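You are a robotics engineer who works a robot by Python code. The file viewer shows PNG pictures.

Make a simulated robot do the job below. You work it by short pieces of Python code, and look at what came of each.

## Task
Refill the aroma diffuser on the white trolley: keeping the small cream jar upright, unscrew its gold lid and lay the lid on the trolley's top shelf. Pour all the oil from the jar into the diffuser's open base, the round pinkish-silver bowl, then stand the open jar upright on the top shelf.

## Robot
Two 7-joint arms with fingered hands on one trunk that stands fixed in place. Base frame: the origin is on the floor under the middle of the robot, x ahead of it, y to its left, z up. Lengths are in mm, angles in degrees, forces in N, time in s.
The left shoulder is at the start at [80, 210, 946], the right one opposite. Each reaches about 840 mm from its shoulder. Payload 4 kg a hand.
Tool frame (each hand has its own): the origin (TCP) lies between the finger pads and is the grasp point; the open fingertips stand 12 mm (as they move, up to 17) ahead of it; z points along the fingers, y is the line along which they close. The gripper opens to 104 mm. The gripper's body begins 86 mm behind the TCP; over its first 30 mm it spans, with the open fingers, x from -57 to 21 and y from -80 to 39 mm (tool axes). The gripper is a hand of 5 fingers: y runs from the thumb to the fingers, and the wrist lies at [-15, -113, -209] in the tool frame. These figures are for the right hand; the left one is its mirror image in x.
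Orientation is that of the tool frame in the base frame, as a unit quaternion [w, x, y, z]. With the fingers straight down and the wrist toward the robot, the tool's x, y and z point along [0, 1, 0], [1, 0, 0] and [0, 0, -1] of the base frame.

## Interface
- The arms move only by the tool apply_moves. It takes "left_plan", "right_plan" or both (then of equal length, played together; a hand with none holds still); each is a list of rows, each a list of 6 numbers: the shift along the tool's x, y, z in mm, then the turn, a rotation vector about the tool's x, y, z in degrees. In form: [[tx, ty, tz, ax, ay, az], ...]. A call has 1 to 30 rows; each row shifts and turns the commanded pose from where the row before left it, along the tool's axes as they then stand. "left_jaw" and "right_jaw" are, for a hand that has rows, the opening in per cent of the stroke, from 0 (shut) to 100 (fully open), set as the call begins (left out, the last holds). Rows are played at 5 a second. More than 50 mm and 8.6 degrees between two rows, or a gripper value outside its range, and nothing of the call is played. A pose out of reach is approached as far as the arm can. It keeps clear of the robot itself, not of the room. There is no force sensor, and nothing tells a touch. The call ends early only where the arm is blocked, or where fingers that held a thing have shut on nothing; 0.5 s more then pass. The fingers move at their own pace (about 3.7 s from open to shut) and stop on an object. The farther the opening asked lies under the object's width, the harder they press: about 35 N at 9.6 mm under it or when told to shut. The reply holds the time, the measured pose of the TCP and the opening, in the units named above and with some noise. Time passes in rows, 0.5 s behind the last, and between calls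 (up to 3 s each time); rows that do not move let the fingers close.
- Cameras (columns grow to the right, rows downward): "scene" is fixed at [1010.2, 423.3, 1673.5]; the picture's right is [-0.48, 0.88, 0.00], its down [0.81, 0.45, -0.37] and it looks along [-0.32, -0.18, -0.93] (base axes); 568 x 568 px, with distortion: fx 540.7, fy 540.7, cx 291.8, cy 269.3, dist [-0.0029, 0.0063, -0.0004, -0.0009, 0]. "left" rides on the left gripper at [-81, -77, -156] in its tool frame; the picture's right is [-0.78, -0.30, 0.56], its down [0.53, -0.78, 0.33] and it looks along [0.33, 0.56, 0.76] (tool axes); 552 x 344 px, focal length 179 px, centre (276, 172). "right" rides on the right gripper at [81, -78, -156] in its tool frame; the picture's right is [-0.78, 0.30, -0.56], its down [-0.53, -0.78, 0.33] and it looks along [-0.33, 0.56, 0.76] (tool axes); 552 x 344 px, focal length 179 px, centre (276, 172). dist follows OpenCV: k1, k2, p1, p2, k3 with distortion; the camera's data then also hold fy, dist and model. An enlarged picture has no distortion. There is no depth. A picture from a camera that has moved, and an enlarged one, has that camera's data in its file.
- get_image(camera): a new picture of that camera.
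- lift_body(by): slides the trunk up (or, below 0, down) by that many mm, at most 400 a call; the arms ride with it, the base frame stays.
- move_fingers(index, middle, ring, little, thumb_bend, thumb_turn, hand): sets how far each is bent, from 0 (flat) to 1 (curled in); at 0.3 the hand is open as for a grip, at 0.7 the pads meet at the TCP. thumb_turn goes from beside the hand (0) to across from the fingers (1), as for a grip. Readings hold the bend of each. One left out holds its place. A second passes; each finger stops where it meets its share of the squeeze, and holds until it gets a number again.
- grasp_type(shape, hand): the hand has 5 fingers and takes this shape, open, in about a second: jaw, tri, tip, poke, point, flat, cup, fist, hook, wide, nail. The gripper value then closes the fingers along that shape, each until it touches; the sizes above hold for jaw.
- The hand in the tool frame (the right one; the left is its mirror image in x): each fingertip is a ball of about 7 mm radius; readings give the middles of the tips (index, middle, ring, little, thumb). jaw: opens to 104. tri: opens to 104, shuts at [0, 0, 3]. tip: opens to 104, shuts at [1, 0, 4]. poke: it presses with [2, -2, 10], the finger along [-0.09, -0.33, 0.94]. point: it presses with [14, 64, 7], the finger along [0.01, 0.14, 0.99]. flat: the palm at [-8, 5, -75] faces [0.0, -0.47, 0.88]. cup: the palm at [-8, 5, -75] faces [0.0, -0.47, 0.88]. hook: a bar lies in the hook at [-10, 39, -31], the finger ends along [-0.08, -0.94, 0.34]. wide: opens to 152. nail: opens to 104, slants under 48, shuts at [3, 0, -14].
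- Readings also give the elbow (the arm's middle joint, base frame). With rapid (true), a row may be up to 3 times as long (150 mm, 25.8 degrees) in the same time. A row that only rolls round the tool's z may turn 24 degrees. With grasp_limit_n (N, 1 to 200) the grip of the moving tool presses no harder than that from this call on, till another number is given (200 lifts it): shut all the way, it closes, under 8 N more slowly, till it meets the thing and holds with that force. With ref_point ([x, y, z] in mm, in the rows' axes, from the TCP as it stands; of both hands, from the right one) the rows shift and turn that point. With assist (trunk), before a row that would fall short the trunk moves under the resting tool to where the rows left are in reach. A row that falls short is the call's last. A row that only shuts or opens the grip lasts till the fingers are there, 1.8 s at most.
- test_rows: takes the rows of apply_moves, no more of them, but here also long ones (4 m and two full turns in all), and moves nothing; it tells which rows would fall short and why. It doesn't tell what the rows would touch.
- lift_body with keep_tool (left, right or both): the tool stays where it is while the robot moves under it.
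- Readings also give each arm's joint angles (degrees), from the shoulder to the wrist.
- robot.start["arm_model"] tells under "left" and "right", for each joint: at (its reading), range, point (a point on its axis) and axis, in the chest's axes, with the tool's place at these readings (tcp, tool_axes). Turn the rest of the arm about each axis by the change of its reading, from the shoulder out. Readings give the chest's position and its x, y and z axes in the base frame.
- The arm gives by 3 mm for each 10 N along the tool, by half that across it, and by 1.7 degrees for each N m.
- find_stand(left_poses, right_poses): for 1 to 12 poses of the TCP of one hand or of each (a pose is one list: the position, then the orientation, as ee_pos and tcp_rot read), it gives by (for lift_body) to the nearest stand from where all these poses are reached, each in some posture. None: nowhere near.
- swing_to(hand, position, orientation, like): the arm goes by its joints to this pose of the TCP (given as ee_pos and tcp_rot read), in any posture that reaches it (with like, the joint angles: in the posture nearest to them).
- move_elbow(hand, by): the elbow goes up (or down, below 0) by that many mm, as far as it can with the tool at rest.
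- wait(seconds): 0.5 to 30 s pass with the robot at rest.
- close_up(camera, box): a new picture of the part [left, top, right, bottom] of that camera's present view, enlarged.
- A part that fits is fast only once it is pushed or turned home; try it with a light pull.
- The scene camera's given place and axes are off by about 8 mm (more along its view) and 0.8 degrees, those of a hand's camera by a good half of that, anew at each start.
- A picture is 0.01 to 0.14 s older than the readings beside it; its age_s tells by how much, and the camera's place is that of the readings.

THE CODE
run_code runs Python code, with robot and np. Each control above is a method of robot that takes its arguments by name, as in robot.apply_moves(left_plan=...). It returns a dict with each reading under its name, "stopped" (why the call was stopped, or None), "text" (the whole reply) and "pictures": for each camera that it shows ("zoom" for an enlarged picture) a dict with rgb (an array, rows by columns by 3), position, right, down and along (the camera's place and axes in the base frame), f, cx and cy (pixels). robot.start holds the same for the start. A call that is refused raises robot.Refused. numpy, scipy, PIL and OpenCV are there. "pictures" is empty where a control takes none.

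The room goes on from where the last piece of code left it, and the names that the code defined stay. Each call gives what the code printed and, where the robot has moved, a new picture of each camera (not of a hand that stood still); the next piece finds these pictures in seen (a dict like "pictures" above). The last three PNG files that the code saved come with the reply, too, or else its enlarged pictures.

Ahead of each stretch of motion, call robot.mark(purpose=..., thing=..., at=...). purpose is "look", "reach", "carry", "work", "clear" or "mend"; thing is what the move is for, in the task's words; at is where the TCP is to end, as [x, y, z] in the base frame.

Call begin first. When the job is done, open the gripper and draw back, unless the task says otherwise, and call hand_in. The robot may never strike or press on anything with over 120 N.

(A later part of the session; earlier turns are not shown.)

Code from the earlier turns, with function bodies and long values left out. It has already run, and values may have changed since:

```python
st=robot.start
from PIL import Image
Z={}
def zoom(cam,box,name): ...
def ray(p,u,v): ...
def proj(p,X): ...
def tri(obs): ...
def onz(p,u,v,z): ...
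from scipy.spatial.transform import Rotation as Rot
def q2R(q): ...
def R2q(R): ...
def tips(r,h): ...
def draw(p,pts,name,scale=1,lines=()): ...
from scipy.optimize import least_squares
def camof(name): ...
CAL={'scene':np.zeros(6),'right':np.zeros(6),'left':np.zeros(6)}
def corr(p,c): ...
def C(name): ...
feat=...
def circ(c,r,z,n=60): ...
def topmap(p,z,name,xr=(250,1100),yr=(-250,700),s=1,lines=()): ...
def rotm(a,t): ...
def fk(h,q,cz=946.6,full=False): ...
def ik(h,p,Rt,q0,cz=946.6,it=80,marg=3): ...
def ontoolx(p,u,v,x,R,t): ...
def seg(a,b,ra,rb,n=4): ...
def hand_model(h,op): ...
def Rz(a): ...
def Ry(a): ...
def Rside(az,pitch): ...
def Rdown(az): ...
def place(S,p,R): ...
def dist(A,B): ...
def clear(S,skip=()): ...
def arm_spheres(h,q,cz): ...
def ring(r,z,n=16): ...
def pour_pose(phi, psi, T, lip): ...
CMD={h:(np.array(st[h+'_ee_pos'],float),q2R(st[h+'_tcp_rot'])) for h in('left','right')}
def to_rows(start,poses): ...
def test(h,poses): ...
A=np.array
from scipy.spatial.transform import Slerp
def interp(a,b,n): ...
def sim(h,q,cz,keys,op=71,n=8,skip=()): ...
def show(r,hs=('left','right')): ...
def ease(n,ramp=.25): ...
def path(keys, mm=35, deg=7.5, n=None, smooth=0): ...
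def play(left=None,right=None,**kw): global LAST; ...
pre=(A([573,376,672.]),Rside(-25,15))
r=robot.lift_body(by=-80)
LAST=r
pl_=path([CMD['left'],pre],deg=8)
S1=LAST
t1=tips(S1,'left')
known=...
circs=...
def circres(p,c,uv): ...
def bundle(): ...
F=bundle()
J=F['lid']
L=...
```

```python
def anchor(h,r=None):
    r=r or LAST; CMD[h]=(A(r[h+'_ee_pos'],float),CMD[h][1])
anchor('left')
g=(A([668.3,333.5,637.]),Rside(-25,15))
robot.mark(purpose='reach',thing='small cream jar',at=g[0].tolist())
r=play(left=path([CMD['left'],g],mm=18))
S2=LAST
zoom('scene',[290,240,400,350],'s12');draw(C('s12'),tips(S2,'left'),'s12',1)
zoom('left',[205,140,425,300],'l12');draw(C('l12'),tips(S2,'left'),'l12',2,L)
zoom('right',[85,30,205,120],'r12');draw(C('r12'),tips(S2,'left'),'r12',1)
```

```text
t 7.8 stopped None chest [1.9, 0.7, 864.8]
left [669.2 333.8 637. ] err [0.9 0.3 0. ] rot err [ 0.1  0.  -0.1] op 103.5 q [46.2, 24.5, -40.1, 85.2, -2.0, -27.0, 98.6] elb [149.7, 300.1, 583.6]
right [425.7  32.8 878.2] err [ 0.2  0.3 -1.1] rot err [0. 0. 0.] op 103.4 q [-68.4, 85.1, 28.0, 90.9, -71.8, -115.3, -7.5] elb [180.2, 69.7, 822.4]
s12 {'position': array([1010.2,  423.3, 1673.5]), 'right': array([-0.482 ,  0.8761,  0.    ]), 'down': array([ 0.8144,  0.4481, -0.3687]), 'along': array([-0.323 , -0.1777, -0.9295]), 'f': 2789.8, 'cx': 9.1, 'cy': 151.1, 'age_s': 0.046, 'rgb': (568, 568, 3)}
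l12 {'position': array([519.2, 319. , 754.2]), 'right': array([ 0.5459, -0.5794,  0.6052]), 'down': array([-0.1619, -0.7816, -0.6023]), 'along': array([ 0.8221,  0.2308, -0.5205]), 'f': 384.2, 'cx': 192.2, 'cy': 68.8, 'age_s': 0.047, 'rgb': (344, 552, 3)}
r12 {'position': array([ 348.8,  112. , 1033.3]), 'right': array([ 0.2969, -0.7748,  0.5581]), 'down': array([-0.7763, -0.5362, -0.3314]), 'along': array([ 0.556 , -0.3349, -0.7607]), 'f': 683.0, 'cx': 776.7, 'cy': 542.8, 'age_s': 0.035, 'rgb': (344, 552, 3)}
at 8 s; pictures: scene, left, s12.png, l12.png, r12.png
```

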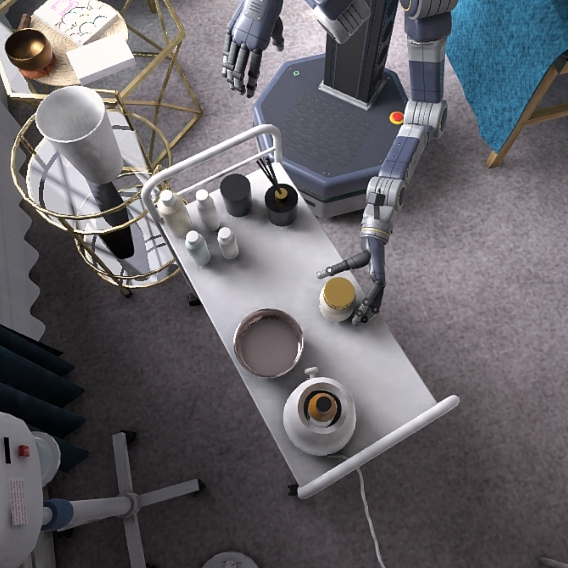

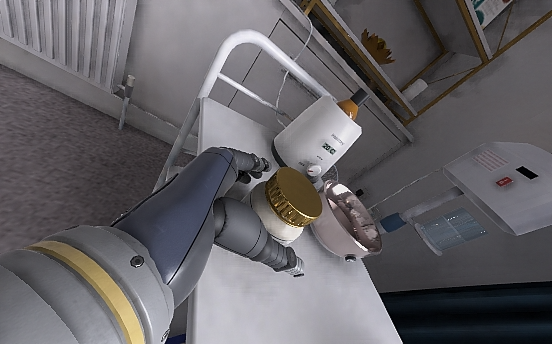

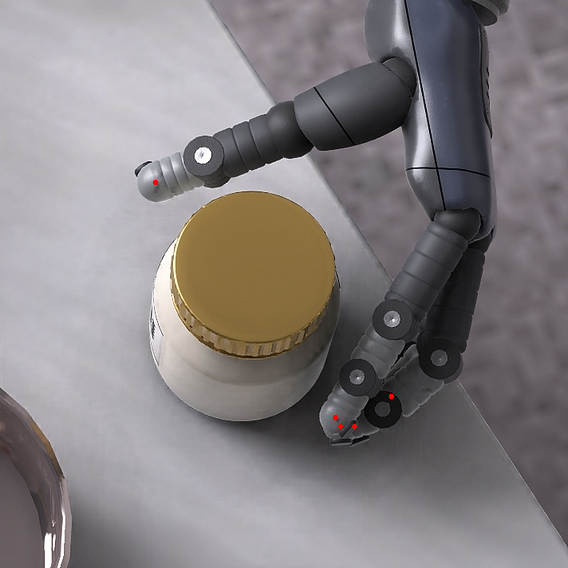

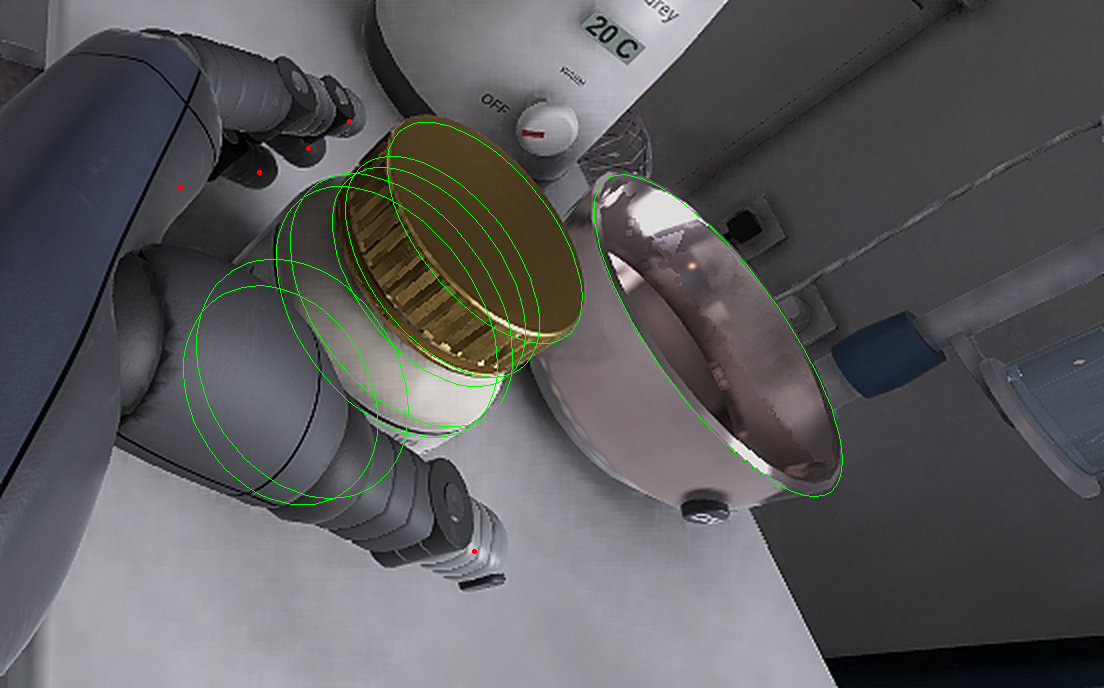

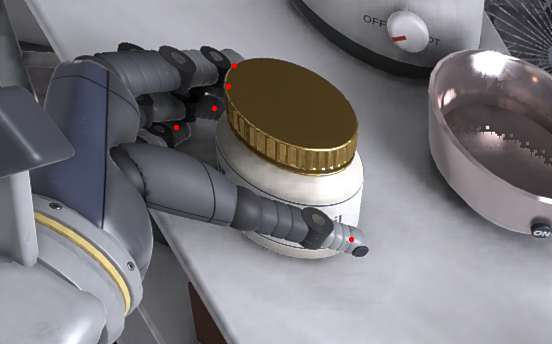

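```python
r=play(left=[CMD['left']]*2,left_jaw=50)
S3=LAST;print(r['left_fingertips'],r['left_bend'])
zoom('scene',[290,240,400,350],'s13');draw(C('s13'),tips(S3,'left'),'s13',1,L[:1])
zoom('left',[205,140,425,300],'l13');draw(C('l13'),tips(S3,'left'),'l13',2,L)
zoom('right',[85,30,205,120],'r13');draw(C('r13'),tips(S3,'left'),'r13',1,L[:1])
```

```text
t 9.5 stopped None chest [1.8, 0.6, 864.8]
left [669.  333.8 637.4] err [0.7 0.3 0.4] rot err [ 0.1 -0.1 -0.1] op 54.0 q [46.2, 24.5, -40.2, 85.2, -2.1, -26.9, 98.5] elb [149.7, 300.1, 583.6]
right [425.7  32.7 878.1] err [ 0.2  0.2 -1.2] rot err [0. 0. 0.] op 103.4 q [-68.3, 85.1, 28.0, 90.9, -71.7, -115.3, -7.5] elb [180.2, 69.7, 822.4]
[[-6.1, 38.7, 3.5], [10.9, 40.6, 3.4], [27.9, 39.0, 0.5], [42.0, 35.8, -11.4], [-1.3, -37.2, 2.7]] [0.46, 0.45, 0.46, 0.5, 0.54, 0.99]
s13 {'position': array([1010.2,  423.3, 1673.5]), 'right': array([-0.482 ,  0.8761,  0.    ]), 'down': array([ 0.8144,  0.4481, -0.3687]), 'along': array([-0.323 , -0.1777, -0.9295]), 'f': 2789.8, 'cx': 9.1, 'cy': 151.1, 'age_s': 0.045, 'rgb': (568, 568, 3)}
l13 {'position': array([518.9, 318.8, 754.4]), 'right': array([ 0.5453, -0.5803,  0.6049]), 'down': array([-0.1612, -0.7807, -0.6036]), 'along': array([ 0.8226,  0.2317, -0.5193]), 'f': 384.2, 'cx': 192.2, 'cy': 68.8, 'age_s': 0.046, 'rgb': (344, 552, 3)}
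r13 {'position': array([ 348.9,  111.9, 1033.3]), 'right': array([ 0.297 , -0.7748,  0.5581]), 'down': array([-0.7764, -0.5362, -0.3314]), 'along': array([ 0.5559, -0.3349, -0.7607]), 'f': 683.0, 'cx': 776.7, 'cy': 542.8, 'age_s': 0.034, 'rgb': (344, 552, 3)}
at 9 s; pictures: scene, left, s13.png, l13.png, r13.png
```

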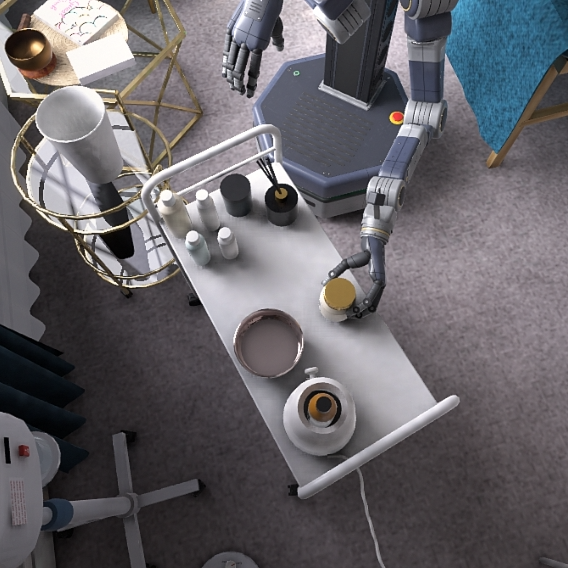

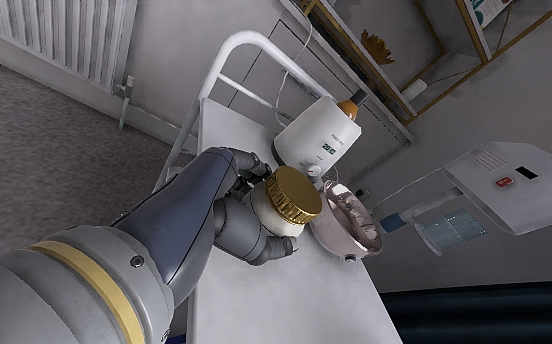

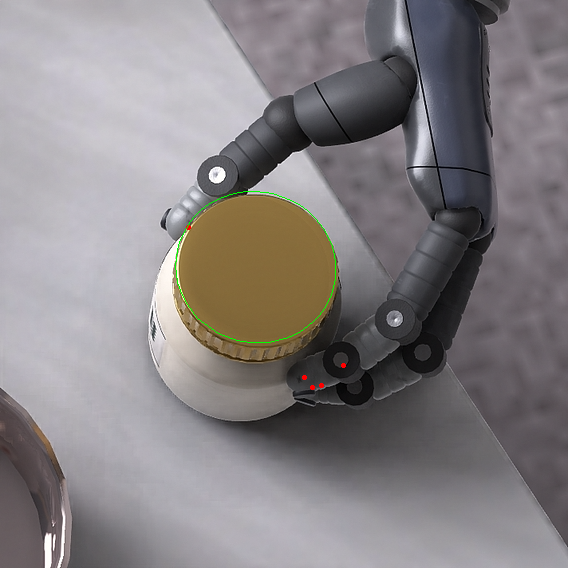

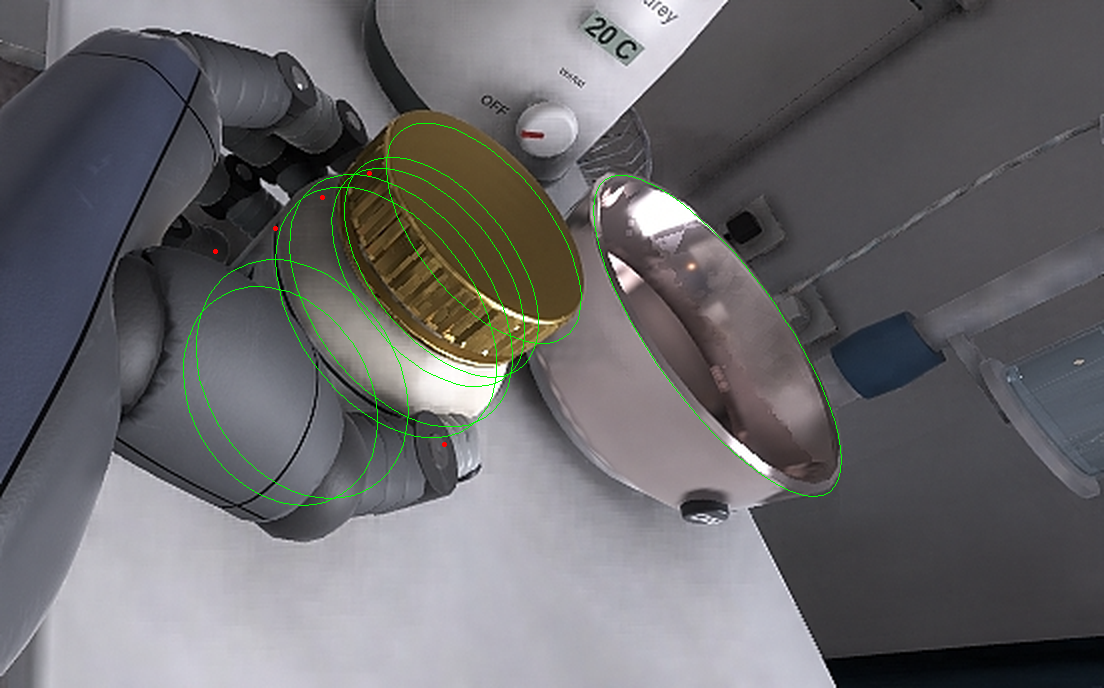

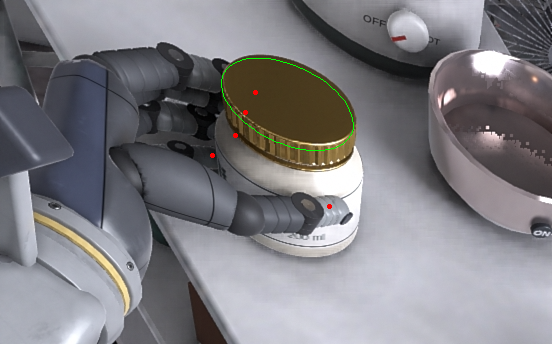

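```python
pL=A(S3['left_ee_pos']);RL=q2R(S3['left_tcp_rot'])
for nm,o in [('PIP',[('s13',395,319),('l13',147,39),('r13',172,52)]),('DIP',[('s13',340,359),('l13',174.5,61)]),('tIP',[('s13',217,174),('l13',218,229.5),('r13',306,206)]),('tMCP',[('s13',282,116),('r13',245,213)])]:
    X,e=tri([(C(n),u,v) for n,u,v in o]);w=Rz(25)@(X-J);print(nm,'tool',(RL.T@(X-pL)).round(1),'rel lid top',w.round(1),'rad',np.hypot(*w[:2]).round(1),'ang',np.degrees(np.arctan2(w[1],w[0])).round(0),e)
zoom('scene',[300,160,470,330],'s14');zoom('right',[0,10,200,180],'r14')
def sph_lines(p,S):
    out=[]
    for s in S:
        d=s[:3]-p['position'];d/=np.linalg.norm(d);a=np.cross(d,[0,0,1]);a/=np.linalg.norm(a);b=np.cross(d,a);t=np.linspace(0,2*np.pi,24)[:,None]
        out.append(s[:3]+s[3]*(a*np.cos(t)+b*np.sin(t)))
    return out
SL,NL=hand_model('left',63)
for n in('s14','r14'):draw(C(n),[Z['l13']['position']],n,2,sph_lines(C(n),place(SL,pL,RL)[(NL=='cam')|(NL=='wrist')]))
```

```text
PIP tool [-16.8  45.1 -37.7] rel lid top [-33.4  45.4 -11.4] rad 56.4 ang 126.0 [1.0, 1.2, 0.6]
DIP tool [-14.   43.8 -12.3] rel lid top [ -9.7  44.2 -20.7] rad 45.2 ang 102.0 [1.2, 1.2]
tIP tool [ -9.8 -44.5 -19. ] rel lid top [-17.3 -44.1 -23.3] rad 47.4 ang -111.0 [0.2, 0.3, 0.2]
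tMCP tool [ -6.7 -47.6 -52.8] rel lid top [-50.7 -47.2 -17.6] rad 69.3 ang -137.0 [0.2, 0.2]
s14 {'position': array([1010.2,  423.3, 1673.5]), 'right': array([-0.482 ,  0.8761,  0.    ]), 'down': array([ 0.8144,  0.4481, -0.3687]), 'along': array([-0.323 , -0.1777, -0.9295]), 'f': 1804.3, 'cx': -27.5, 'cy': 364.9, 'age_s': 0.045, 'rgb': (568, 568, 3)}
r14 {'position': array([ 348.9,  111.9, 1033.3]), 'right': array([ 0.297 , -0.7748,  0.5581]), 'down': array([-0.7764, -0.5362, -0.3314]), 'along': array([ 0.5559, -0.3349, -0.7607]), 'f': 361.6, 'cx': 558.5, 'cy': 327.8, 'age_s': 0.034, 'rgb': (344, 552, 3)}
at 9 s; pictures: s14.png, r14.png
```

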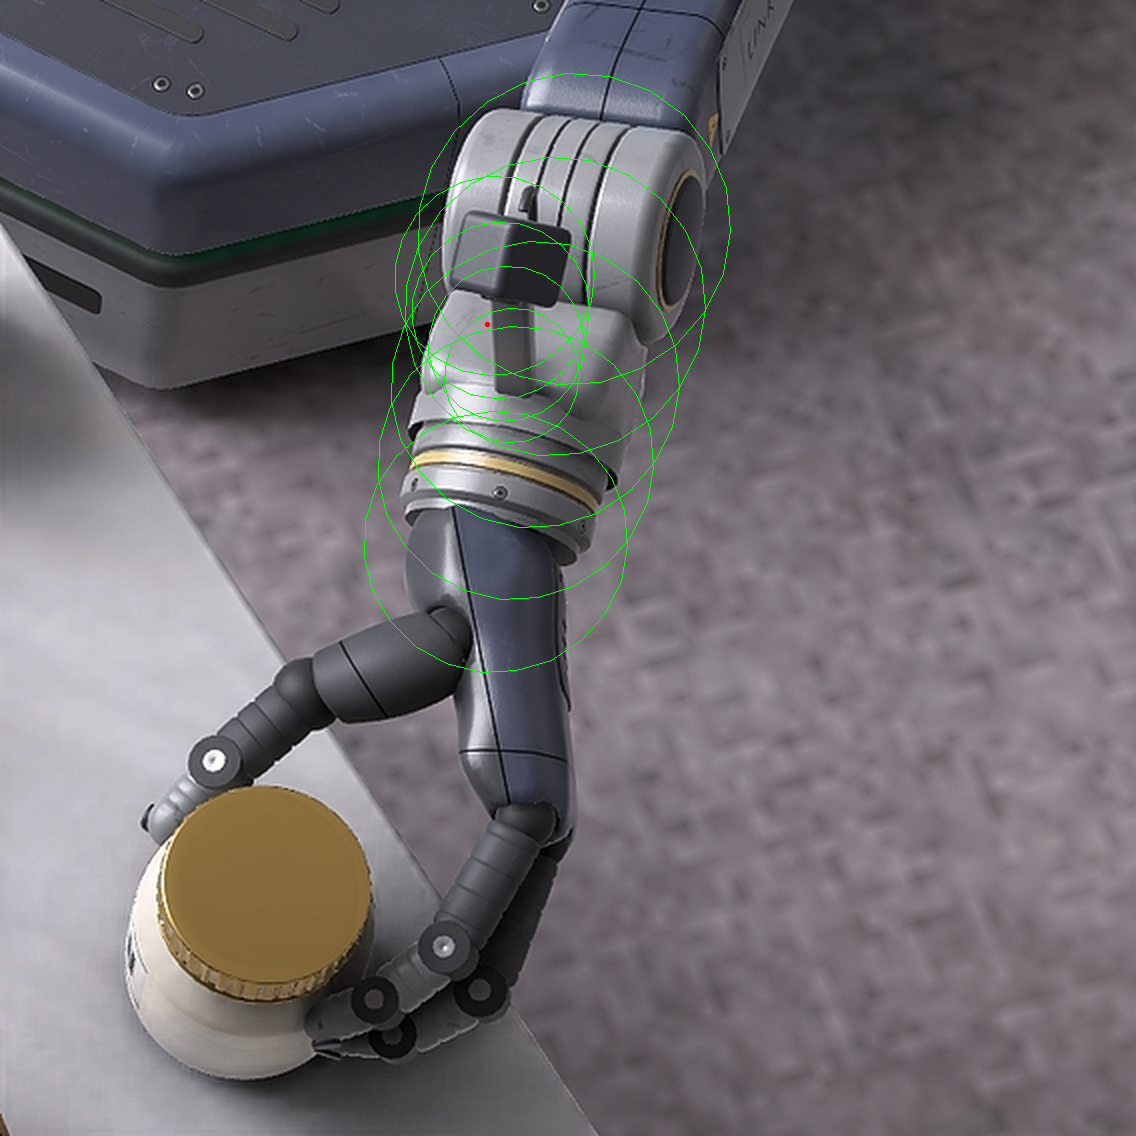

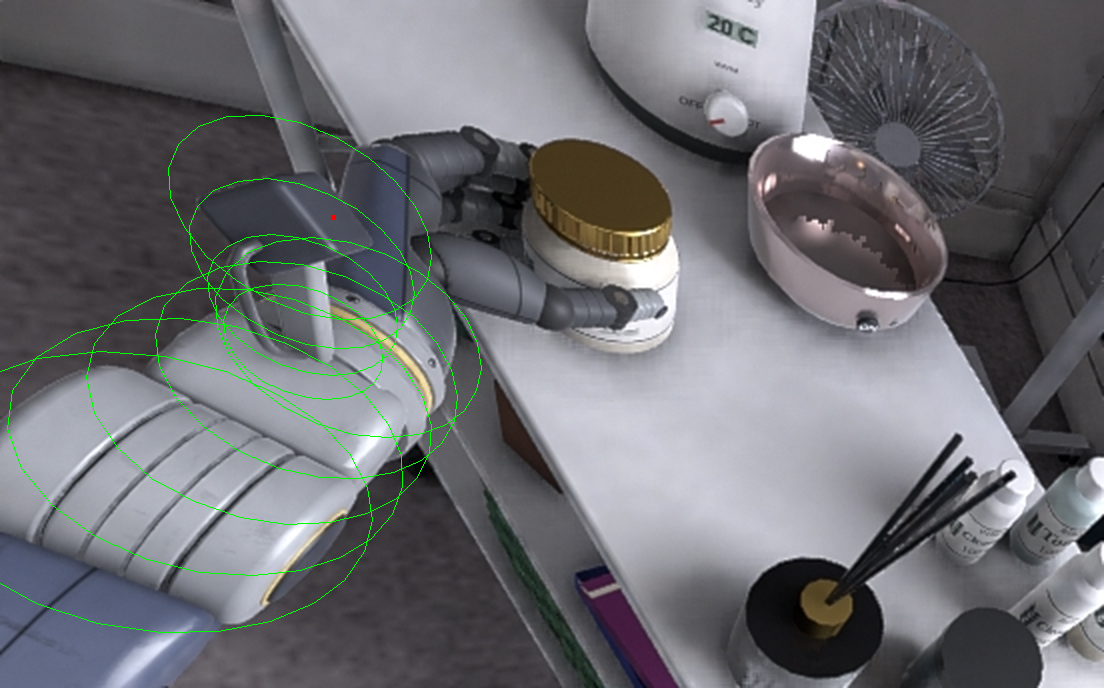

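```python
ZS=588.
U=A([420,208,675.])
keysL=[CMD['left'],(CMD['left'][0]+[-4,2,38],Rside(-25,15)),(A([540,300,675.]),Rside(-27,15)),(U,Rside(-30,15))]
pl_=[CMD['left']]+path(keysL,mm=22,smooth=1.2)
hov=(U+[1,0,105],Rdown(-65))
pr_=path([CMD['right'],(A([421,190,850.]),Rdown(-55)),hov],n=len(pl_),smooth=2)
print(len(pl_),robot.test_rows(left_plan=to_rows(CMD['left'],pl_),right_plan=to_rows(CMD['right'],pr_))['text'])
kl=[keysL[1],keysL[2]]+[keysL[3]]*8
kr=[CMD['right'],(A([421,190,850.]),Rdown(-55)),hov]+[(U+[1,0,36],Rdown(a)) for a in(-65,-35,0,30,60,80,95)]
print(robot.test_rows(left_plan=to_rows(CMD['left'],kl),right_plan=to_rows(CMD['right'],kr))['text'])
sim('left',A(LAST['left_joint angles']),865,keysL[1:]);sim('right',A(LAST['right_joint angles']),865,kr[1:]);
```

```text
19 right hand would fall short: row 12, 13, 14, 15 (row 12: the arm would meet the robot's body; short by 12.0 mm and 4.0 degrees; the last pose is in reach with the trunk moved by 50.0 mm; with assist the robot looks for a place from which the rows are in reach)
left fingertips at the last pose, as now bent (base frame): [[445.0, 240.0, 679.0], [442.0, 243.0, 663.0], [434.0, 246.0, 647.0], [419.0, 251.0, 637.0], [404.0, 174.0, 675.0]]
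right fingertips at the last pose, as now bent (base frame): [[451.0, 158.0, 777.0], [436.0, 150.0, 776.0], [421.0, 142.0, 780.0], [406.0, 138.0, 799.0], [396.0, 261.0, 778.0]]
right hand would fall short: row 2, 3, 4 (row 2: the arm would meet the robot's body; short by 44.0 mm and 15.0 degrees; another posture of the arm reaches the last pose; with assist the robot looks for a place from which the rows are in reach)
left fingertips at the last pose, as now bent (base frame): [[445.0, 239.0, 679.0], [442.0, 242.0, 663.0], [434.0, 246.0, 647.0], [419.0, 251.0, 637.0], [404.0, 174.0, 675.0]]
right fingertips at the last pose, as now bent (base frame): [[411.0, 265.0, 708.0], [427.0, 268.0, 707.0], [444.0, 269.0, 711.0], [459.0, 268.0, 730.0], [427.0, 149.0, 708.0]]
[664. 336. 675.] [ 47.  27. -41.  90.   1. -34.  97.] e0.1 elb [155. 311. 592.] wr [430. 320. 715.] (9.9, 'shelf', 'little')
[540. 300. 675.] [ 65.  -1. -45. 116.  14. -39.  67.] e0.0 elb [ 60. 201. 565.] wr [305. 292. 715.] (42.7, 'shelf', 'little')
[420. 208. 675.] [ 48. -41. -27. 137.  30. -30.  33.] e0.0 elb [-66.  61. 650.] wr [185. 213. 715.] (65.9, 'shelf', 'ring')
[421. 190. 850.] [ -72.  110.   89.   21. -136. -114.   91.] e0.2 elb [147.  67. 965.] wr [ 343.  274. 1059.] (86.1, 'reed', 'index')
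[421. 208. 780.] [ -67.  106.  126.   13. -163. -114.  111.] e3.9 elb [177.  60. 959.] wr [356. 300. 989.] (100.2, 'reed', 'index')
[421. 208. 711.] [ -68.  101.  128.   18. -162. -107.  114.] e0.1 elb [173.  69. 934.] wr [359. 304. 920.] (72.0, 'reedj', 'index')
[421. 208. 711.] [ -84.  110.  121.   49. -163.  -76.   86.] e0.0 elb [ 93.  70. 976.] wr [319. 261. 920.] (68.7, 'reedj', 'index')
[421. 208. 711.] [ -89.  121.  126.   71. -163.  -44.   52.] e0.0 elb [  70.   44. 1028.] wr [308. 193. 920.] (63.6, 'reedj', 'ring')
[421. 208. 711.] [ -88.  123.  122.   81. -124.  -33.  -10.] e0.0 elb [  72.   38. 1037.] wr [330. 138. 920.] (64.0, 'reedj', 'ring')
[421. 208. 711.] [-80. 123. 122.  80. -96. -46. -62.] e0.0 elb [ 108.   36. 1037.] wr [377. 102. 920.] (75.5, 'reedj', 'ring')
[421. 208. 711.] [-71. 122. 127.  74. -95. -58. -82.] e0.1 elb [ 146.   30. 1036.] wr [416.  94. 920.] (89.2, 'reed', 'wrist')
[421. 208. 711.] [-65. 120. 130.  67. -97. -68. -92.] e0.1 elb [ 174.   26. 1028.] wr [446.  96. 920.] (76.3, 'reed', 'wrist')
at 9 s; pictures: scene
```

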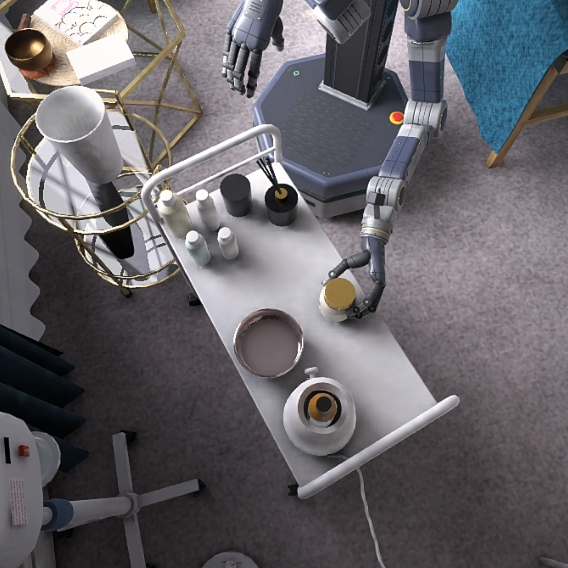

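```python
def test2(kl,kr):
    t=robot.test_rows(left_plan=to_rows(CMD['left'],kl),right_plan=to_rows(CMD['right'],kr))['text'];return t.split('\n')[0]
for Uxy,laz,a0 in[((450,200),-15,-45),((450,200),-10,-35),((440,180),-15,-45),((470,215),-10,-35),((430,170),-20,-50),((460,205),-5,-30)]:
    U=A([*Uxy,675.])
    hov=(U+[1,0,95],Rdown(a0))
    kr=interp(CMD['right'],hov,8)+[(U+[1,0,36],Rdown(a)) for a in list(np.linspace(a0,a0+150,11))+list(np.linspace(a0+150,a0,11))[1:]]
    kl=[keysL[1],keysL[2]]+interp(keysL[2],(U,Rside(laz,15)),3);kl+=[kl[-1]]*(len(kr)-len(kl))
    print(Uxy,laz,a0,test2(kl,kr))
```

```text
(450, 200) -15 -45 every row is in reach
(450, 200) -10 -35 every row is in reach
(440, 180) -15 -45 every row is in reach
(470, 215) -10 -35 every row is in reach
(430, 170) -20 -50 every row is in reach
(460, 205) -5 -30 every row is in reach
at 9 s; pictures: scene
```

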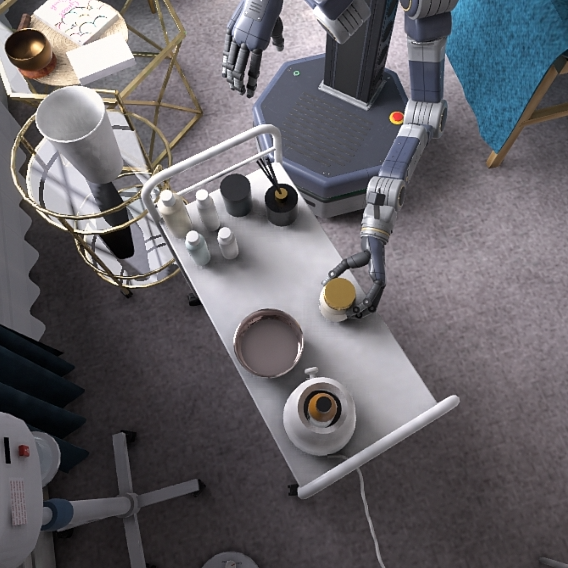

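```python
U=A([455,208,678.]);LAZ=-12;A0=-42
keysL=[CMD['left'],(CMD['left'][0]+[-4,2,41],Rside(-25,15)),(A([560,290,678.]),Rside(-20,15)),(U,Rside(LAZ,15))]
pl_=[CMD['left']]*2+path(keysL,mm=22,smooth=1.2)
hov=(U+[1,0,95],Rdown(A0))
anchor('right')
pr_=path([CMD['right'],(A([450,190,830.]),Rdown(-35)),hov],n=len(pl_),smooth=2)
t=test2(pl_,pr_);print(t)
SR,NR=hand_model('right',104)
print(min(clear(place(SL,*k))[:2] for k in pl_[6:]),min(clear(place(SR,*k))[:2] for k in pr_),min(dist(place(SL,*a),place(SR,*b))[0] for a,b in zip(pl_,pr_)))
if 'every row' in t:
    robot.mark(purpose='reach',thing='gold lid',at=hov[0].tolist())
    r=robot.grasp_type(shape='tri',hand='right')
    robot.mark(purpose='carry',thing='small cream jar',at=U.tolist())
    r=play(left=pl_,right=pr_,left_jaw=0,right_jaw=78)
    S4=LAST;print(r['left_fingertips'],r['left_bend'],r['right_fingertips'],r['right_bend'])
```

```text
every row is in reach
(44.5, 'reedj') (47.3, 'reed') 0.5812399640641672
t 15.7 stopped None chest [2.3, 0.8, 866.7]
left [455.7 208.1 677.7] err [ 0.7  0.1 -0.3] rot err [ 0.  -0.1 -0.3] op 52.7 q [27.7, -24.3, -41.1, 129.0, -63.4, -43.4, 125.4] elb [-48.6, 157.5, 599.8]
right [456.4 207.2 774.2] err [ 0.4 -0.8  1.2] rot err [ 0.   0.  -0.1] op 80.1 q [-70.7, 91.2, 44.8, 30.4, -88.7, -107.4, 76.4] elb [168.3, 77.7, 855.5]
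[[-5.4, 37.9, 3.7], [10.9, 40.6, 3.4], [28.5, 39.3, 0.1], [43.2, 33.7, -11.8], [-0.3, -37.2, 3.5]] [0.46, 0.45, 0.46, 0.51, 0.55, 1.0] [[7.2, 46.7, 3.9], [-8.2, 48.4, 3.5], [-25.3, -6.9, -54.6], [-36.1, -8.2, -62.3], [-0.2, -48.8, 2.7]] [0.39, 0.39, 0.95, 0.96, 0.4, 0.99]
at 16 s; pictures: scene, right, left
```

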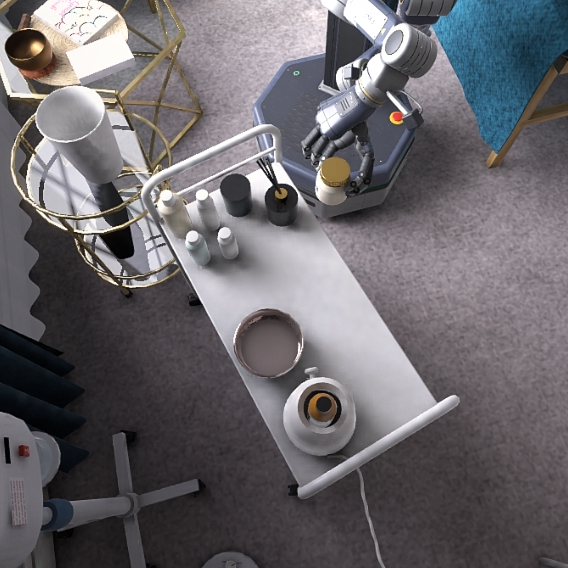

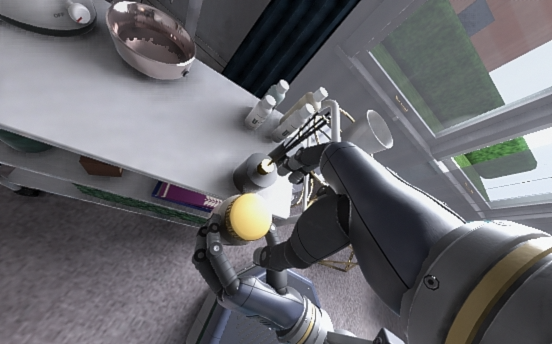

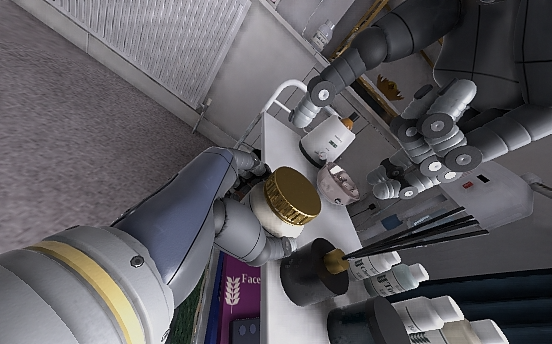

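```python
for a,b in zip(pl_,pr_):
    d,i,j=dist(place(SL,*a),place(SR,*b));print(round(d),NL[i],NR[j],end=' | ')
print()
zoom('scene',[288,120,383,215],'s15');zoom('left',[240,160,350,240],'l15');zoom('right',[185,180,305,265],'r15')
TT=list(tips(S4,'left'))+list(tips(S4,'right'))
for n in('s15','l15','r15'):draw(C(n),TT,n,2)
```

```text
261 cam index | 255 cam index | 244 cam index | 229 cam index | 212 cam index | 191 wrist thumb | 161 cam thumb | 124 cam thumb | 89 cam thumb | 56 cam thumb | 24 cam thumb | 1 cam thumb | 7 cam thumb | 35 cam thumb | 57 palm thumb | 52 palm thumb | 49 palm thumb | 47 index thumb | 
s15 {'position': array([1010.2,  423.3, 1673.5]), 'right': array([-0.482 ,  0.8761,  0.    ]), 'down': array([ 0.8144,  0.4481, -0.3687]), 'along': array([-0.323 , -0.1777, -0.9295]), 'f': 3230.3, 'cx': 22.7, 'cy': 892.2, 'age_s': 0.038, 'rgb': (568, 568, 3)}
l15 {'position': array([313. , 159.8, 796.7]), 'right': array([ 0.6568, -0.4473,  0.6071]), 'down': array([ 0.0153, -0.797 , -0.6038]), 'along': array([ 0.7539,  0.4058, -0.5167]), 'f': 768.4, 'cx': 194.3, 'cy': 51.6, 'age_s': 0.04, 'rgb': (344, 552, 3)}
r15 {'position': array([452.7, 319. , 929.3]), 'right': array([-0.3019, -0.7751,  0.555 ]), 'down': array([-0.9346,  0.1258, -0.3328]), 'along': array([ 0.1881, -0.6192, -0.7623]), 'f': 723.2, 'cx': 401.5, 'cy': -32.4, 'age_s': 0.028, 'rgb': (344, 552, 3)}
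at 16 s; pictures: s15.png, l15.png, r15.png
```

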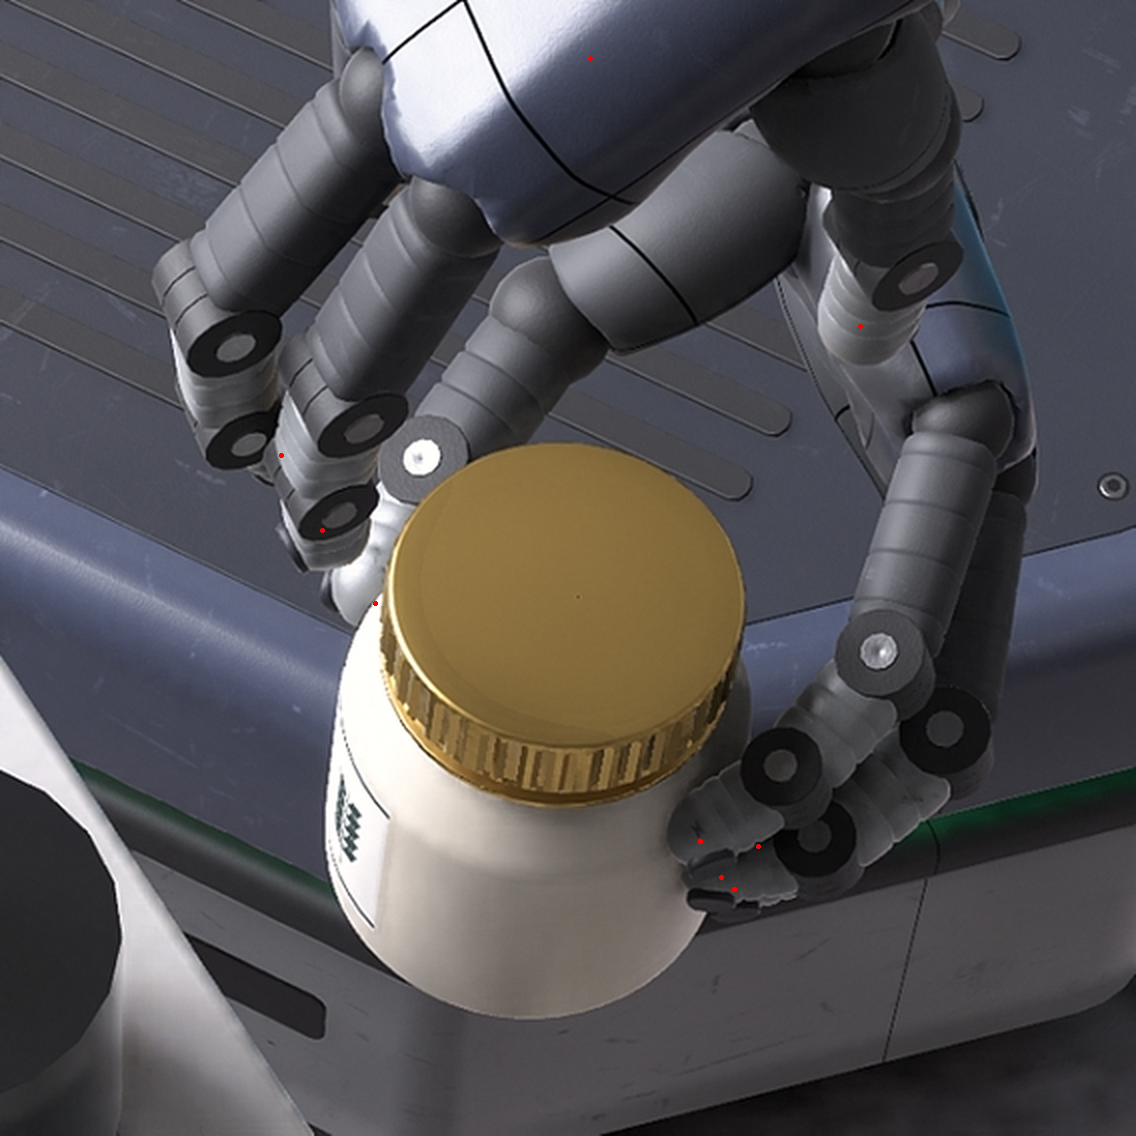

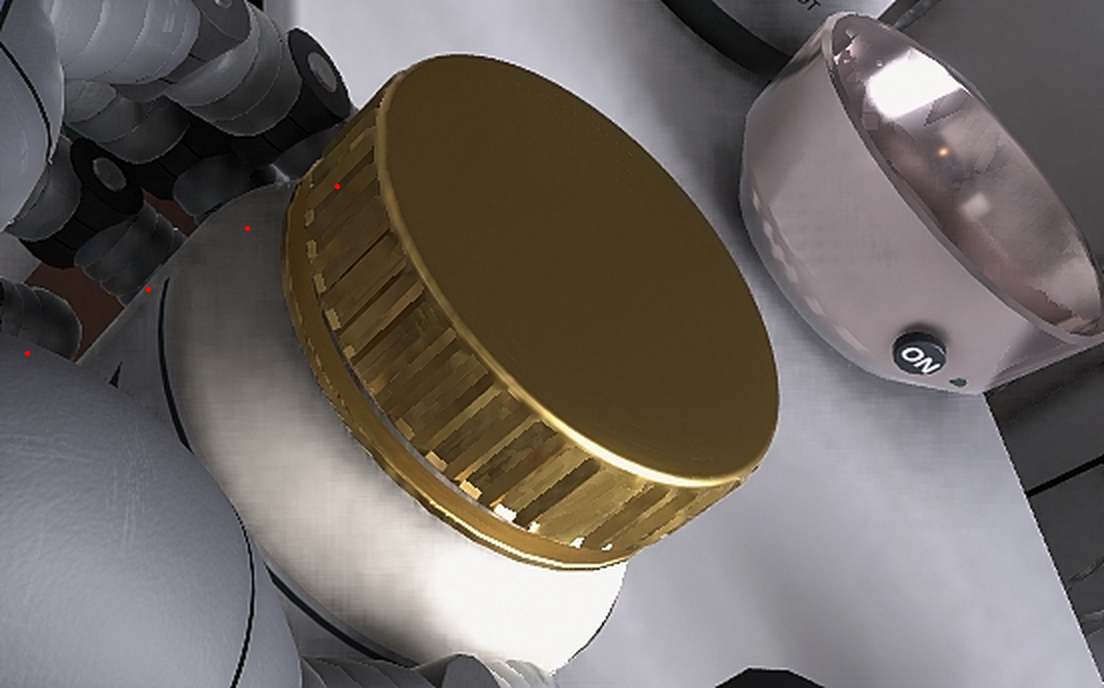

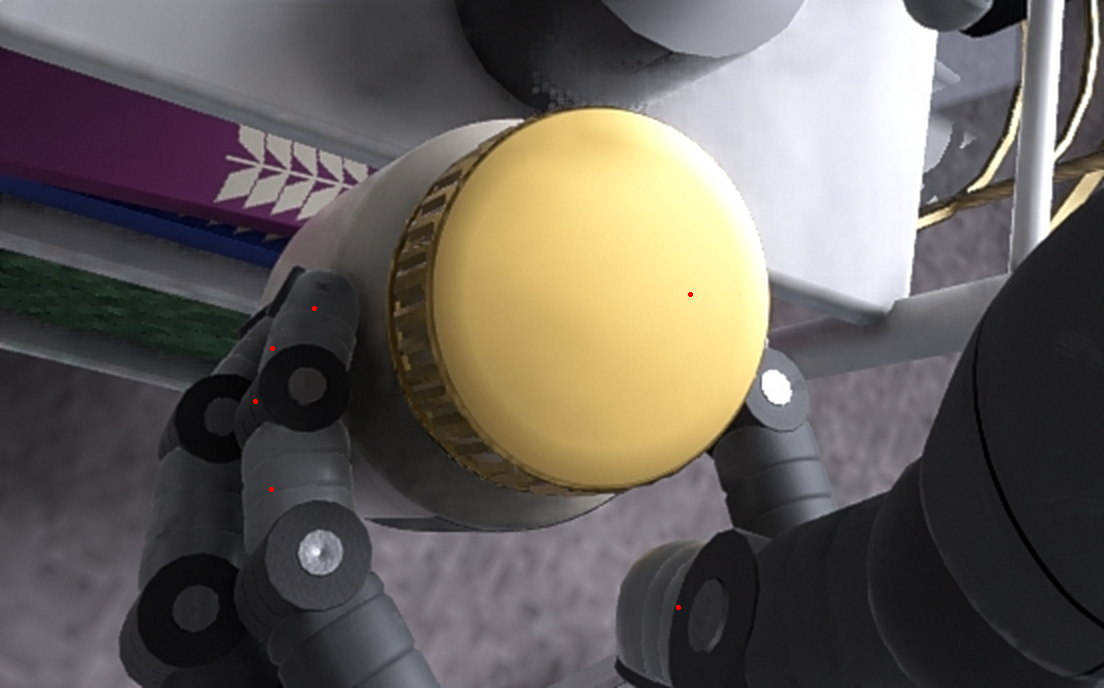

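```python
feat['PIP2']=[('s15',439.5,325.5),('r15',160.5,276)]
feat['DIP2']=[('s15',390.5,384),('r15',153.5,192.5),('l15',161,35)]
feat['tIP2']=[('s15',210.5,228.5),('r15',388,193)]
feat['ON']+=[('l15',459.5,178.5)]
feat['PIP1']=[('s13',395,319),('l13',147,39),('r13',172,52)];feat['tIP1']=[('s13',217,174),('l13',218,229.5),('r13',306,206)]
known+=[('s15',TT[0],354,414,4),('r15',TT[0],159,154,4),('s15',TT[9],430,161,4)]
F=bundle();J=F['lid']
def circ3(c,Rj,r,dz,n=240):
    return c+circ([0,0],r,dz,n)@Rj.T
def cres(p,P3,uv):
    P=proj(p,P3);D=np.linalg.norm(P[None]-uv[:,None],axis=2);i=D.argmin(1).clip(1,len(P)-2)
    t=P[i+1]-P[i-1];t/=np.linalg.norm(t,axis=1)[:,None];e=uv-P[i];return t[:,0]*e[:,1]-t[:,1]*e[:,0]
def tilt(a,b):return Rot.from_rotvec(np.radians([a,b,0])).as_matrix()
def fitjar(obs,c0):
    def res(x):return np.concatenate([cres(C(n),circ3(x[:3],tilt(*x[3:5]),r,dz),A(uv)/2.) for n,r,dz,uv in obs])
    s=least_squares(res,np.r_[c0,0,0],loss='soft_l1',diff_step=None);print('centre',s.x[:3].round(1),'tilt',s.x[3:].round(1),'axis',tilt(*s.x[3:])[:,2].round(3),'rms',np.sqrt(np.mean(s.fun**2)).round(2));return s.x
ob=[('s15',30.1,0,[(384,596),(745,595),(565,443),(565,748),(440,486),(693,489),(437,703),(692,703)]),
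('l15',30.1,0,[(378,140),(400,75),(460,55),(540,77),(620,130),(700,215),(760,320),(779,400),(760,462),(700,484),(620,462),(530,402),(440,304),(395,225)]),
('r15',30.1,0,[(430,295),(770,300),(597,107),(600,491),(482,155),(722,165),(478,432),(720,436)]),
('l15',35.5,-36,[(166,280),(160,330),(167,385),(185,443),(275,575),(320,617),(362,647)])]
x=fitjar(ob,U+[1,0,38]);fitjar([ob[1],ob[3]],U+[1,0,38]);fitjar([ob[0],ob[2]],U+[1,0,38])
def jarlines(c,Rj):return [circ3(c,Rj,r,dz,80) for r,dz in[(30.1,0),(30.5,-15),(35.5,-36),(35.5,-76),(34,-86)]]
for n in('s15','l15','r15'):draw(C(n),TT,n,1 if n[0]=='s' else 2,jarlines(x[:3],tilt(*x[3:])))
```

```text
scene [ 4.12  1.16  7.13 -0.37 -0.64 -0.31]
right [-1.82 -4.67 -3.36  0.07 -0.22 -0.23]
left [ 1.23 -8.48 -9.6  -0.33  0.28  0.14]
lid [670.  333.1 674.8] [0.7 0.6 0.9]
bowl [818.9 260.1 645.8] [1.8 1.7 3.1]
knob [821.3 356.3 638. ] [1.9 1.3 1.9]
big [679.5 -47.7 737.4] [1.5 1.6 2.5]
tall [638.4   5.7 722.9] [1.4 1.4 2.5]
green [716.4  28.3 695.4] [1.5 1.5 2.6]
small [675.6  76.3 686.6] [1.5 1.4 2.6]
candle [566.2  31.1 662.9] [1.5 1.5 2.9]
collar [535.5 125.7 671.3] [1.3 1.2 2.6]
warmcap [887.6 409.3 781. ] [1.5 1.4 2.6]
ON [771.1 213.2 613.6] [2.7 1.  2.2]
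PIP2 [434.2 258.5 705.9] [0.9 0.9 2.4]
DIP2 [457.6 252.6 697.3] [0.6 0.6 1. ]
tIP2 [431.  168.6 693.8] [1.  1.2 2.2]
PIP1 [658.9 388.2 663.5] [0.9 0.8 1.3]
tIP1 [635.8 300.4 651.6] [0.8 0.7 1.2]
r 30.02640773368323 rms 0.6843503496571626 2.8270921709588204
[ 0.3 -1.2 -0.5 -1.3  0.8 -1.8  0.5 -0.7 -0.6 -1.5 -0.5  0.4 -0.6  0.1 -0.3  0.5 -1.3  1.1 -0.1  0.4  0.4 -0.5  0.4  0.4  0.9 -1.1 -0.9 -0.6  0.2 -1.2  0.  -0.8 -1.6 -2.5 -1.3  0.2 -1.3 -0.2  0.2
  0.5 -0.6 -0.2 -0.6  0.3 -0.3 -0.4 -1.2  0.4 -1.   1.4 -0.4  0.3  0.   0.3]
centre [457.2 209.4 718.5] tilt [-1.7 -0.4] axis [-0.007  0.03   1.   ] rms 1.05
centre [456.8 209.2 718.8] tilt [-1.9 -0.3] axis [-0.006  0.034  0.999] rms 0.58
centre [457.2 209.1 718. ] tilt [-0.2 -0.3] axis [-0.004  0.003  1.   ] rms 1.09
at 16 s; pictures: s15.png, l15.png, r15.png
```

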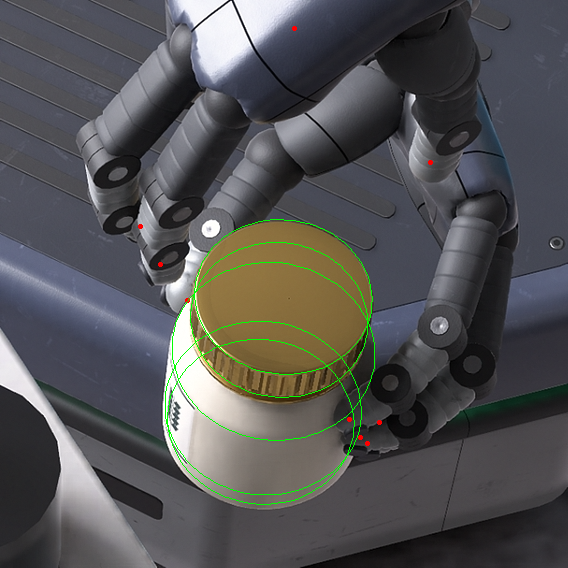

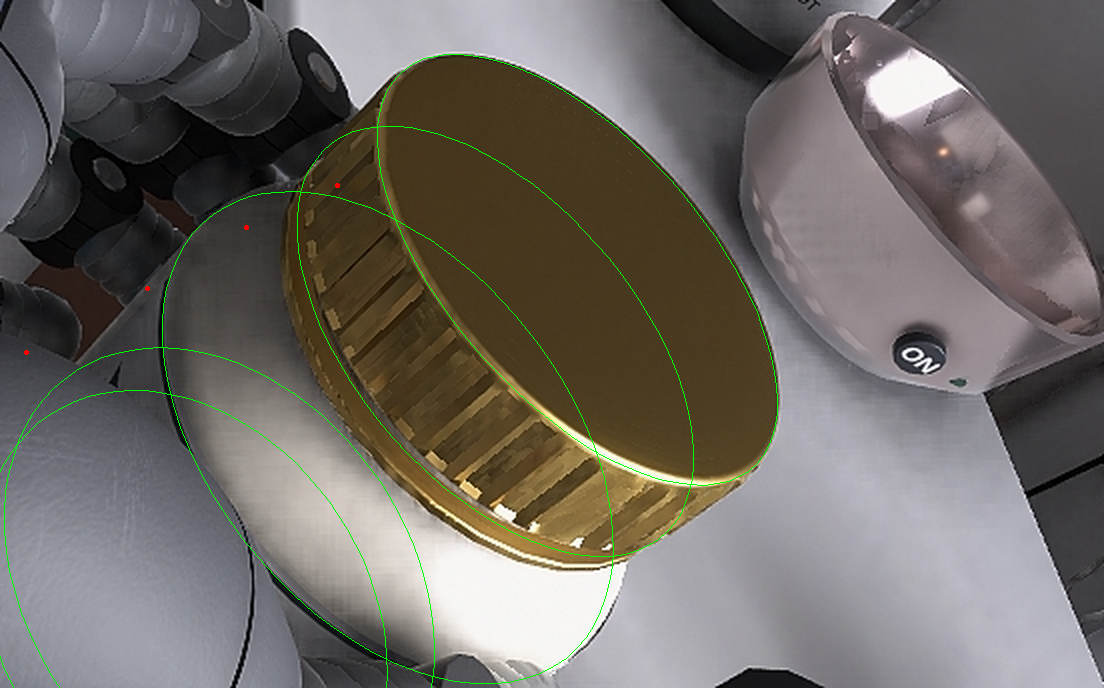

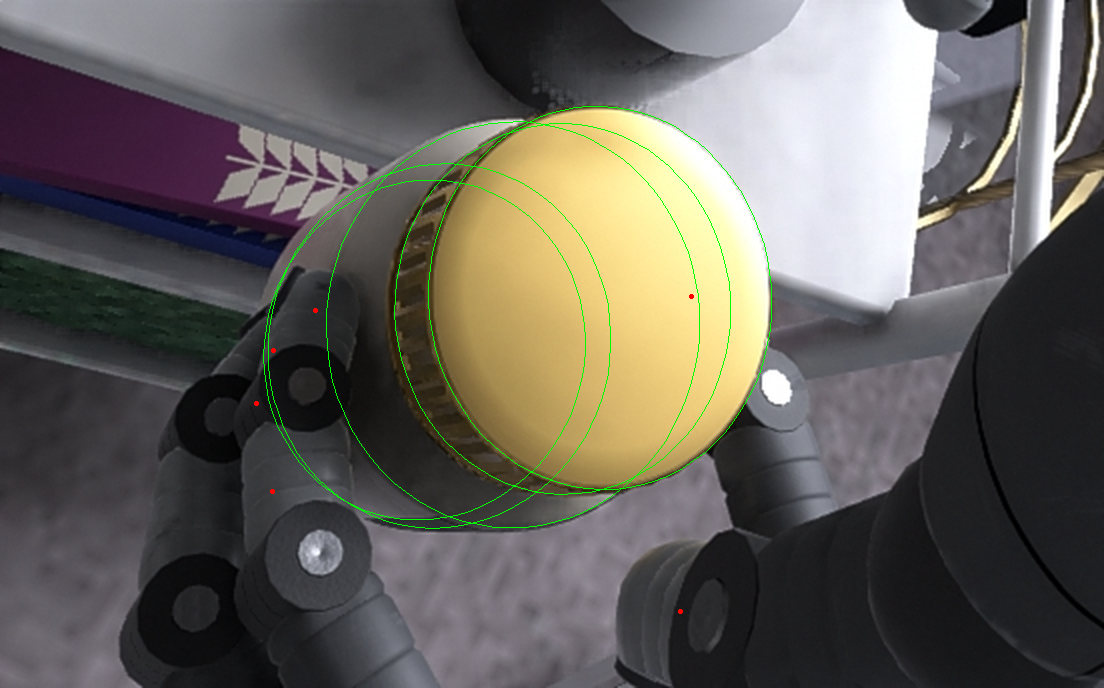

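```python
LID=A([457.1,209.3,718.5]);RT=tilt(-1.5,-.4)
pL4=A(S4['left_ee_pos']);RL4=q2R(S4['left_tcp_rot'])
def lidpose(az,up=0):return (LID+RT@[0,0,-3+up],RT@Rdown(az))
anchor('right')
robot.mark(purpose='reach',thing='gold lid',at=lidpose(A0)[0].tolist())
pr_=path([CMD['right'],lidpose(A0)],mm=14)
print(test('right',pr_))
r=play(right=pr_)
err=A(r['right_ee_pos'])-CMD['right'][0]
if not r['stopped'] and np.abs(err).max()<1.8:
    r=play(right=[CMD['right']]*2,right_jaw=0)
S5=LAST;print(r['right_fingertips'],r['right_bend'],r['left_fingertips'])
def look(tag,c=None,Rj=None):
    zoom('scene',[278,110,393,225],'s'+tag);zoom('left',[225,130,385,260],'l'+tag);zoom('right',[205,140,335,260],'r'+tag)
    TT=list(tips(LAST,'left'))+list(tips(LAST,'right'))
    for n in'slr':draw(C(n+tag),TT,n+tag,1 if n=='s' else 2,jarlines(LID if c is None else c,RT if Rj is None else Rj)[:3])
import io,contextlib
def quiet(f,*a,**k):
    with contextlib.redirect_stdout(io.StringIO()):return f(*a,**k)
quiet(look,'16')
```

```text
every row is in reach
right fingertips at the last pose, as now bent (base frame): [[497.0, 184.0, 712.0], [487.0, 171.0, 712.0], [435.0, 197.0, 770.0], [426.0, 190.0, 777.0], [421.0, 242.0, 711.0]]
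t 17.2 stopped None chest [0.2, 0.8, 865.8]
left [455.7 208.2 677.7] err [ 0.7  0.2 -0.3] rot err [ 0.  -0.1 -0.3] op 52.7 q [27.7, -24.1, -41.3, 129.2, -63.1, -43.8, 125.0] elb [-46.2, 158.1, 598.5]
right [457.4 209.1 715. ] err [ 0.3 -0.1 -0.5] rot err [ 0.3 -0.  -0.1] op 80.0 q [-72.2, 84.9, 47.5, 32.6, -89.5, -103.3, 79.1] elb [157.9, 77.3, 824.7]
t 19.3 stopped None chest [0.2, 0.8, 865.8]
left [455.6 208.2 677.9] err [ 0.6  0.2 -0.1] rot err [-0.  -0.1  0.1] op 52.7 q [27.9, -23.8, -41.9, 129.1, -63.8, -44.6, 125.5] elb [-46.3, 156.6, 596.2]
right [457.3 209.2 714.8] err [ 0.2 -0.  -0.7] rot err [ 0.3 -0.  -0.1] op 44.8 q [-72.2, 84.8, 47.5, 32.5, -89.5, -103.3, 79.1] elb [157.9, 77.3, 824.7]
[[9.0, 34.1, 4.4], [-8.8, 35.0, 4.0], [-25.2, -6.6, -62.0], [-36.4, -6.4, -66.7], [-0.1, -33.2, 3.4]] [0.49, 0.49, 1.0, 1.0, 0.55, 1.0] [[-5.4, 37.9, 3.7], [10.9, 40.6, 3.4], [28.5, 39.3, 0.1], [43.2, 33.7, -11.8], [-0.3, -37.2, 3.5]]
at 19 s; pictures: scene, right, s16.png, l16.png, r16.png
```

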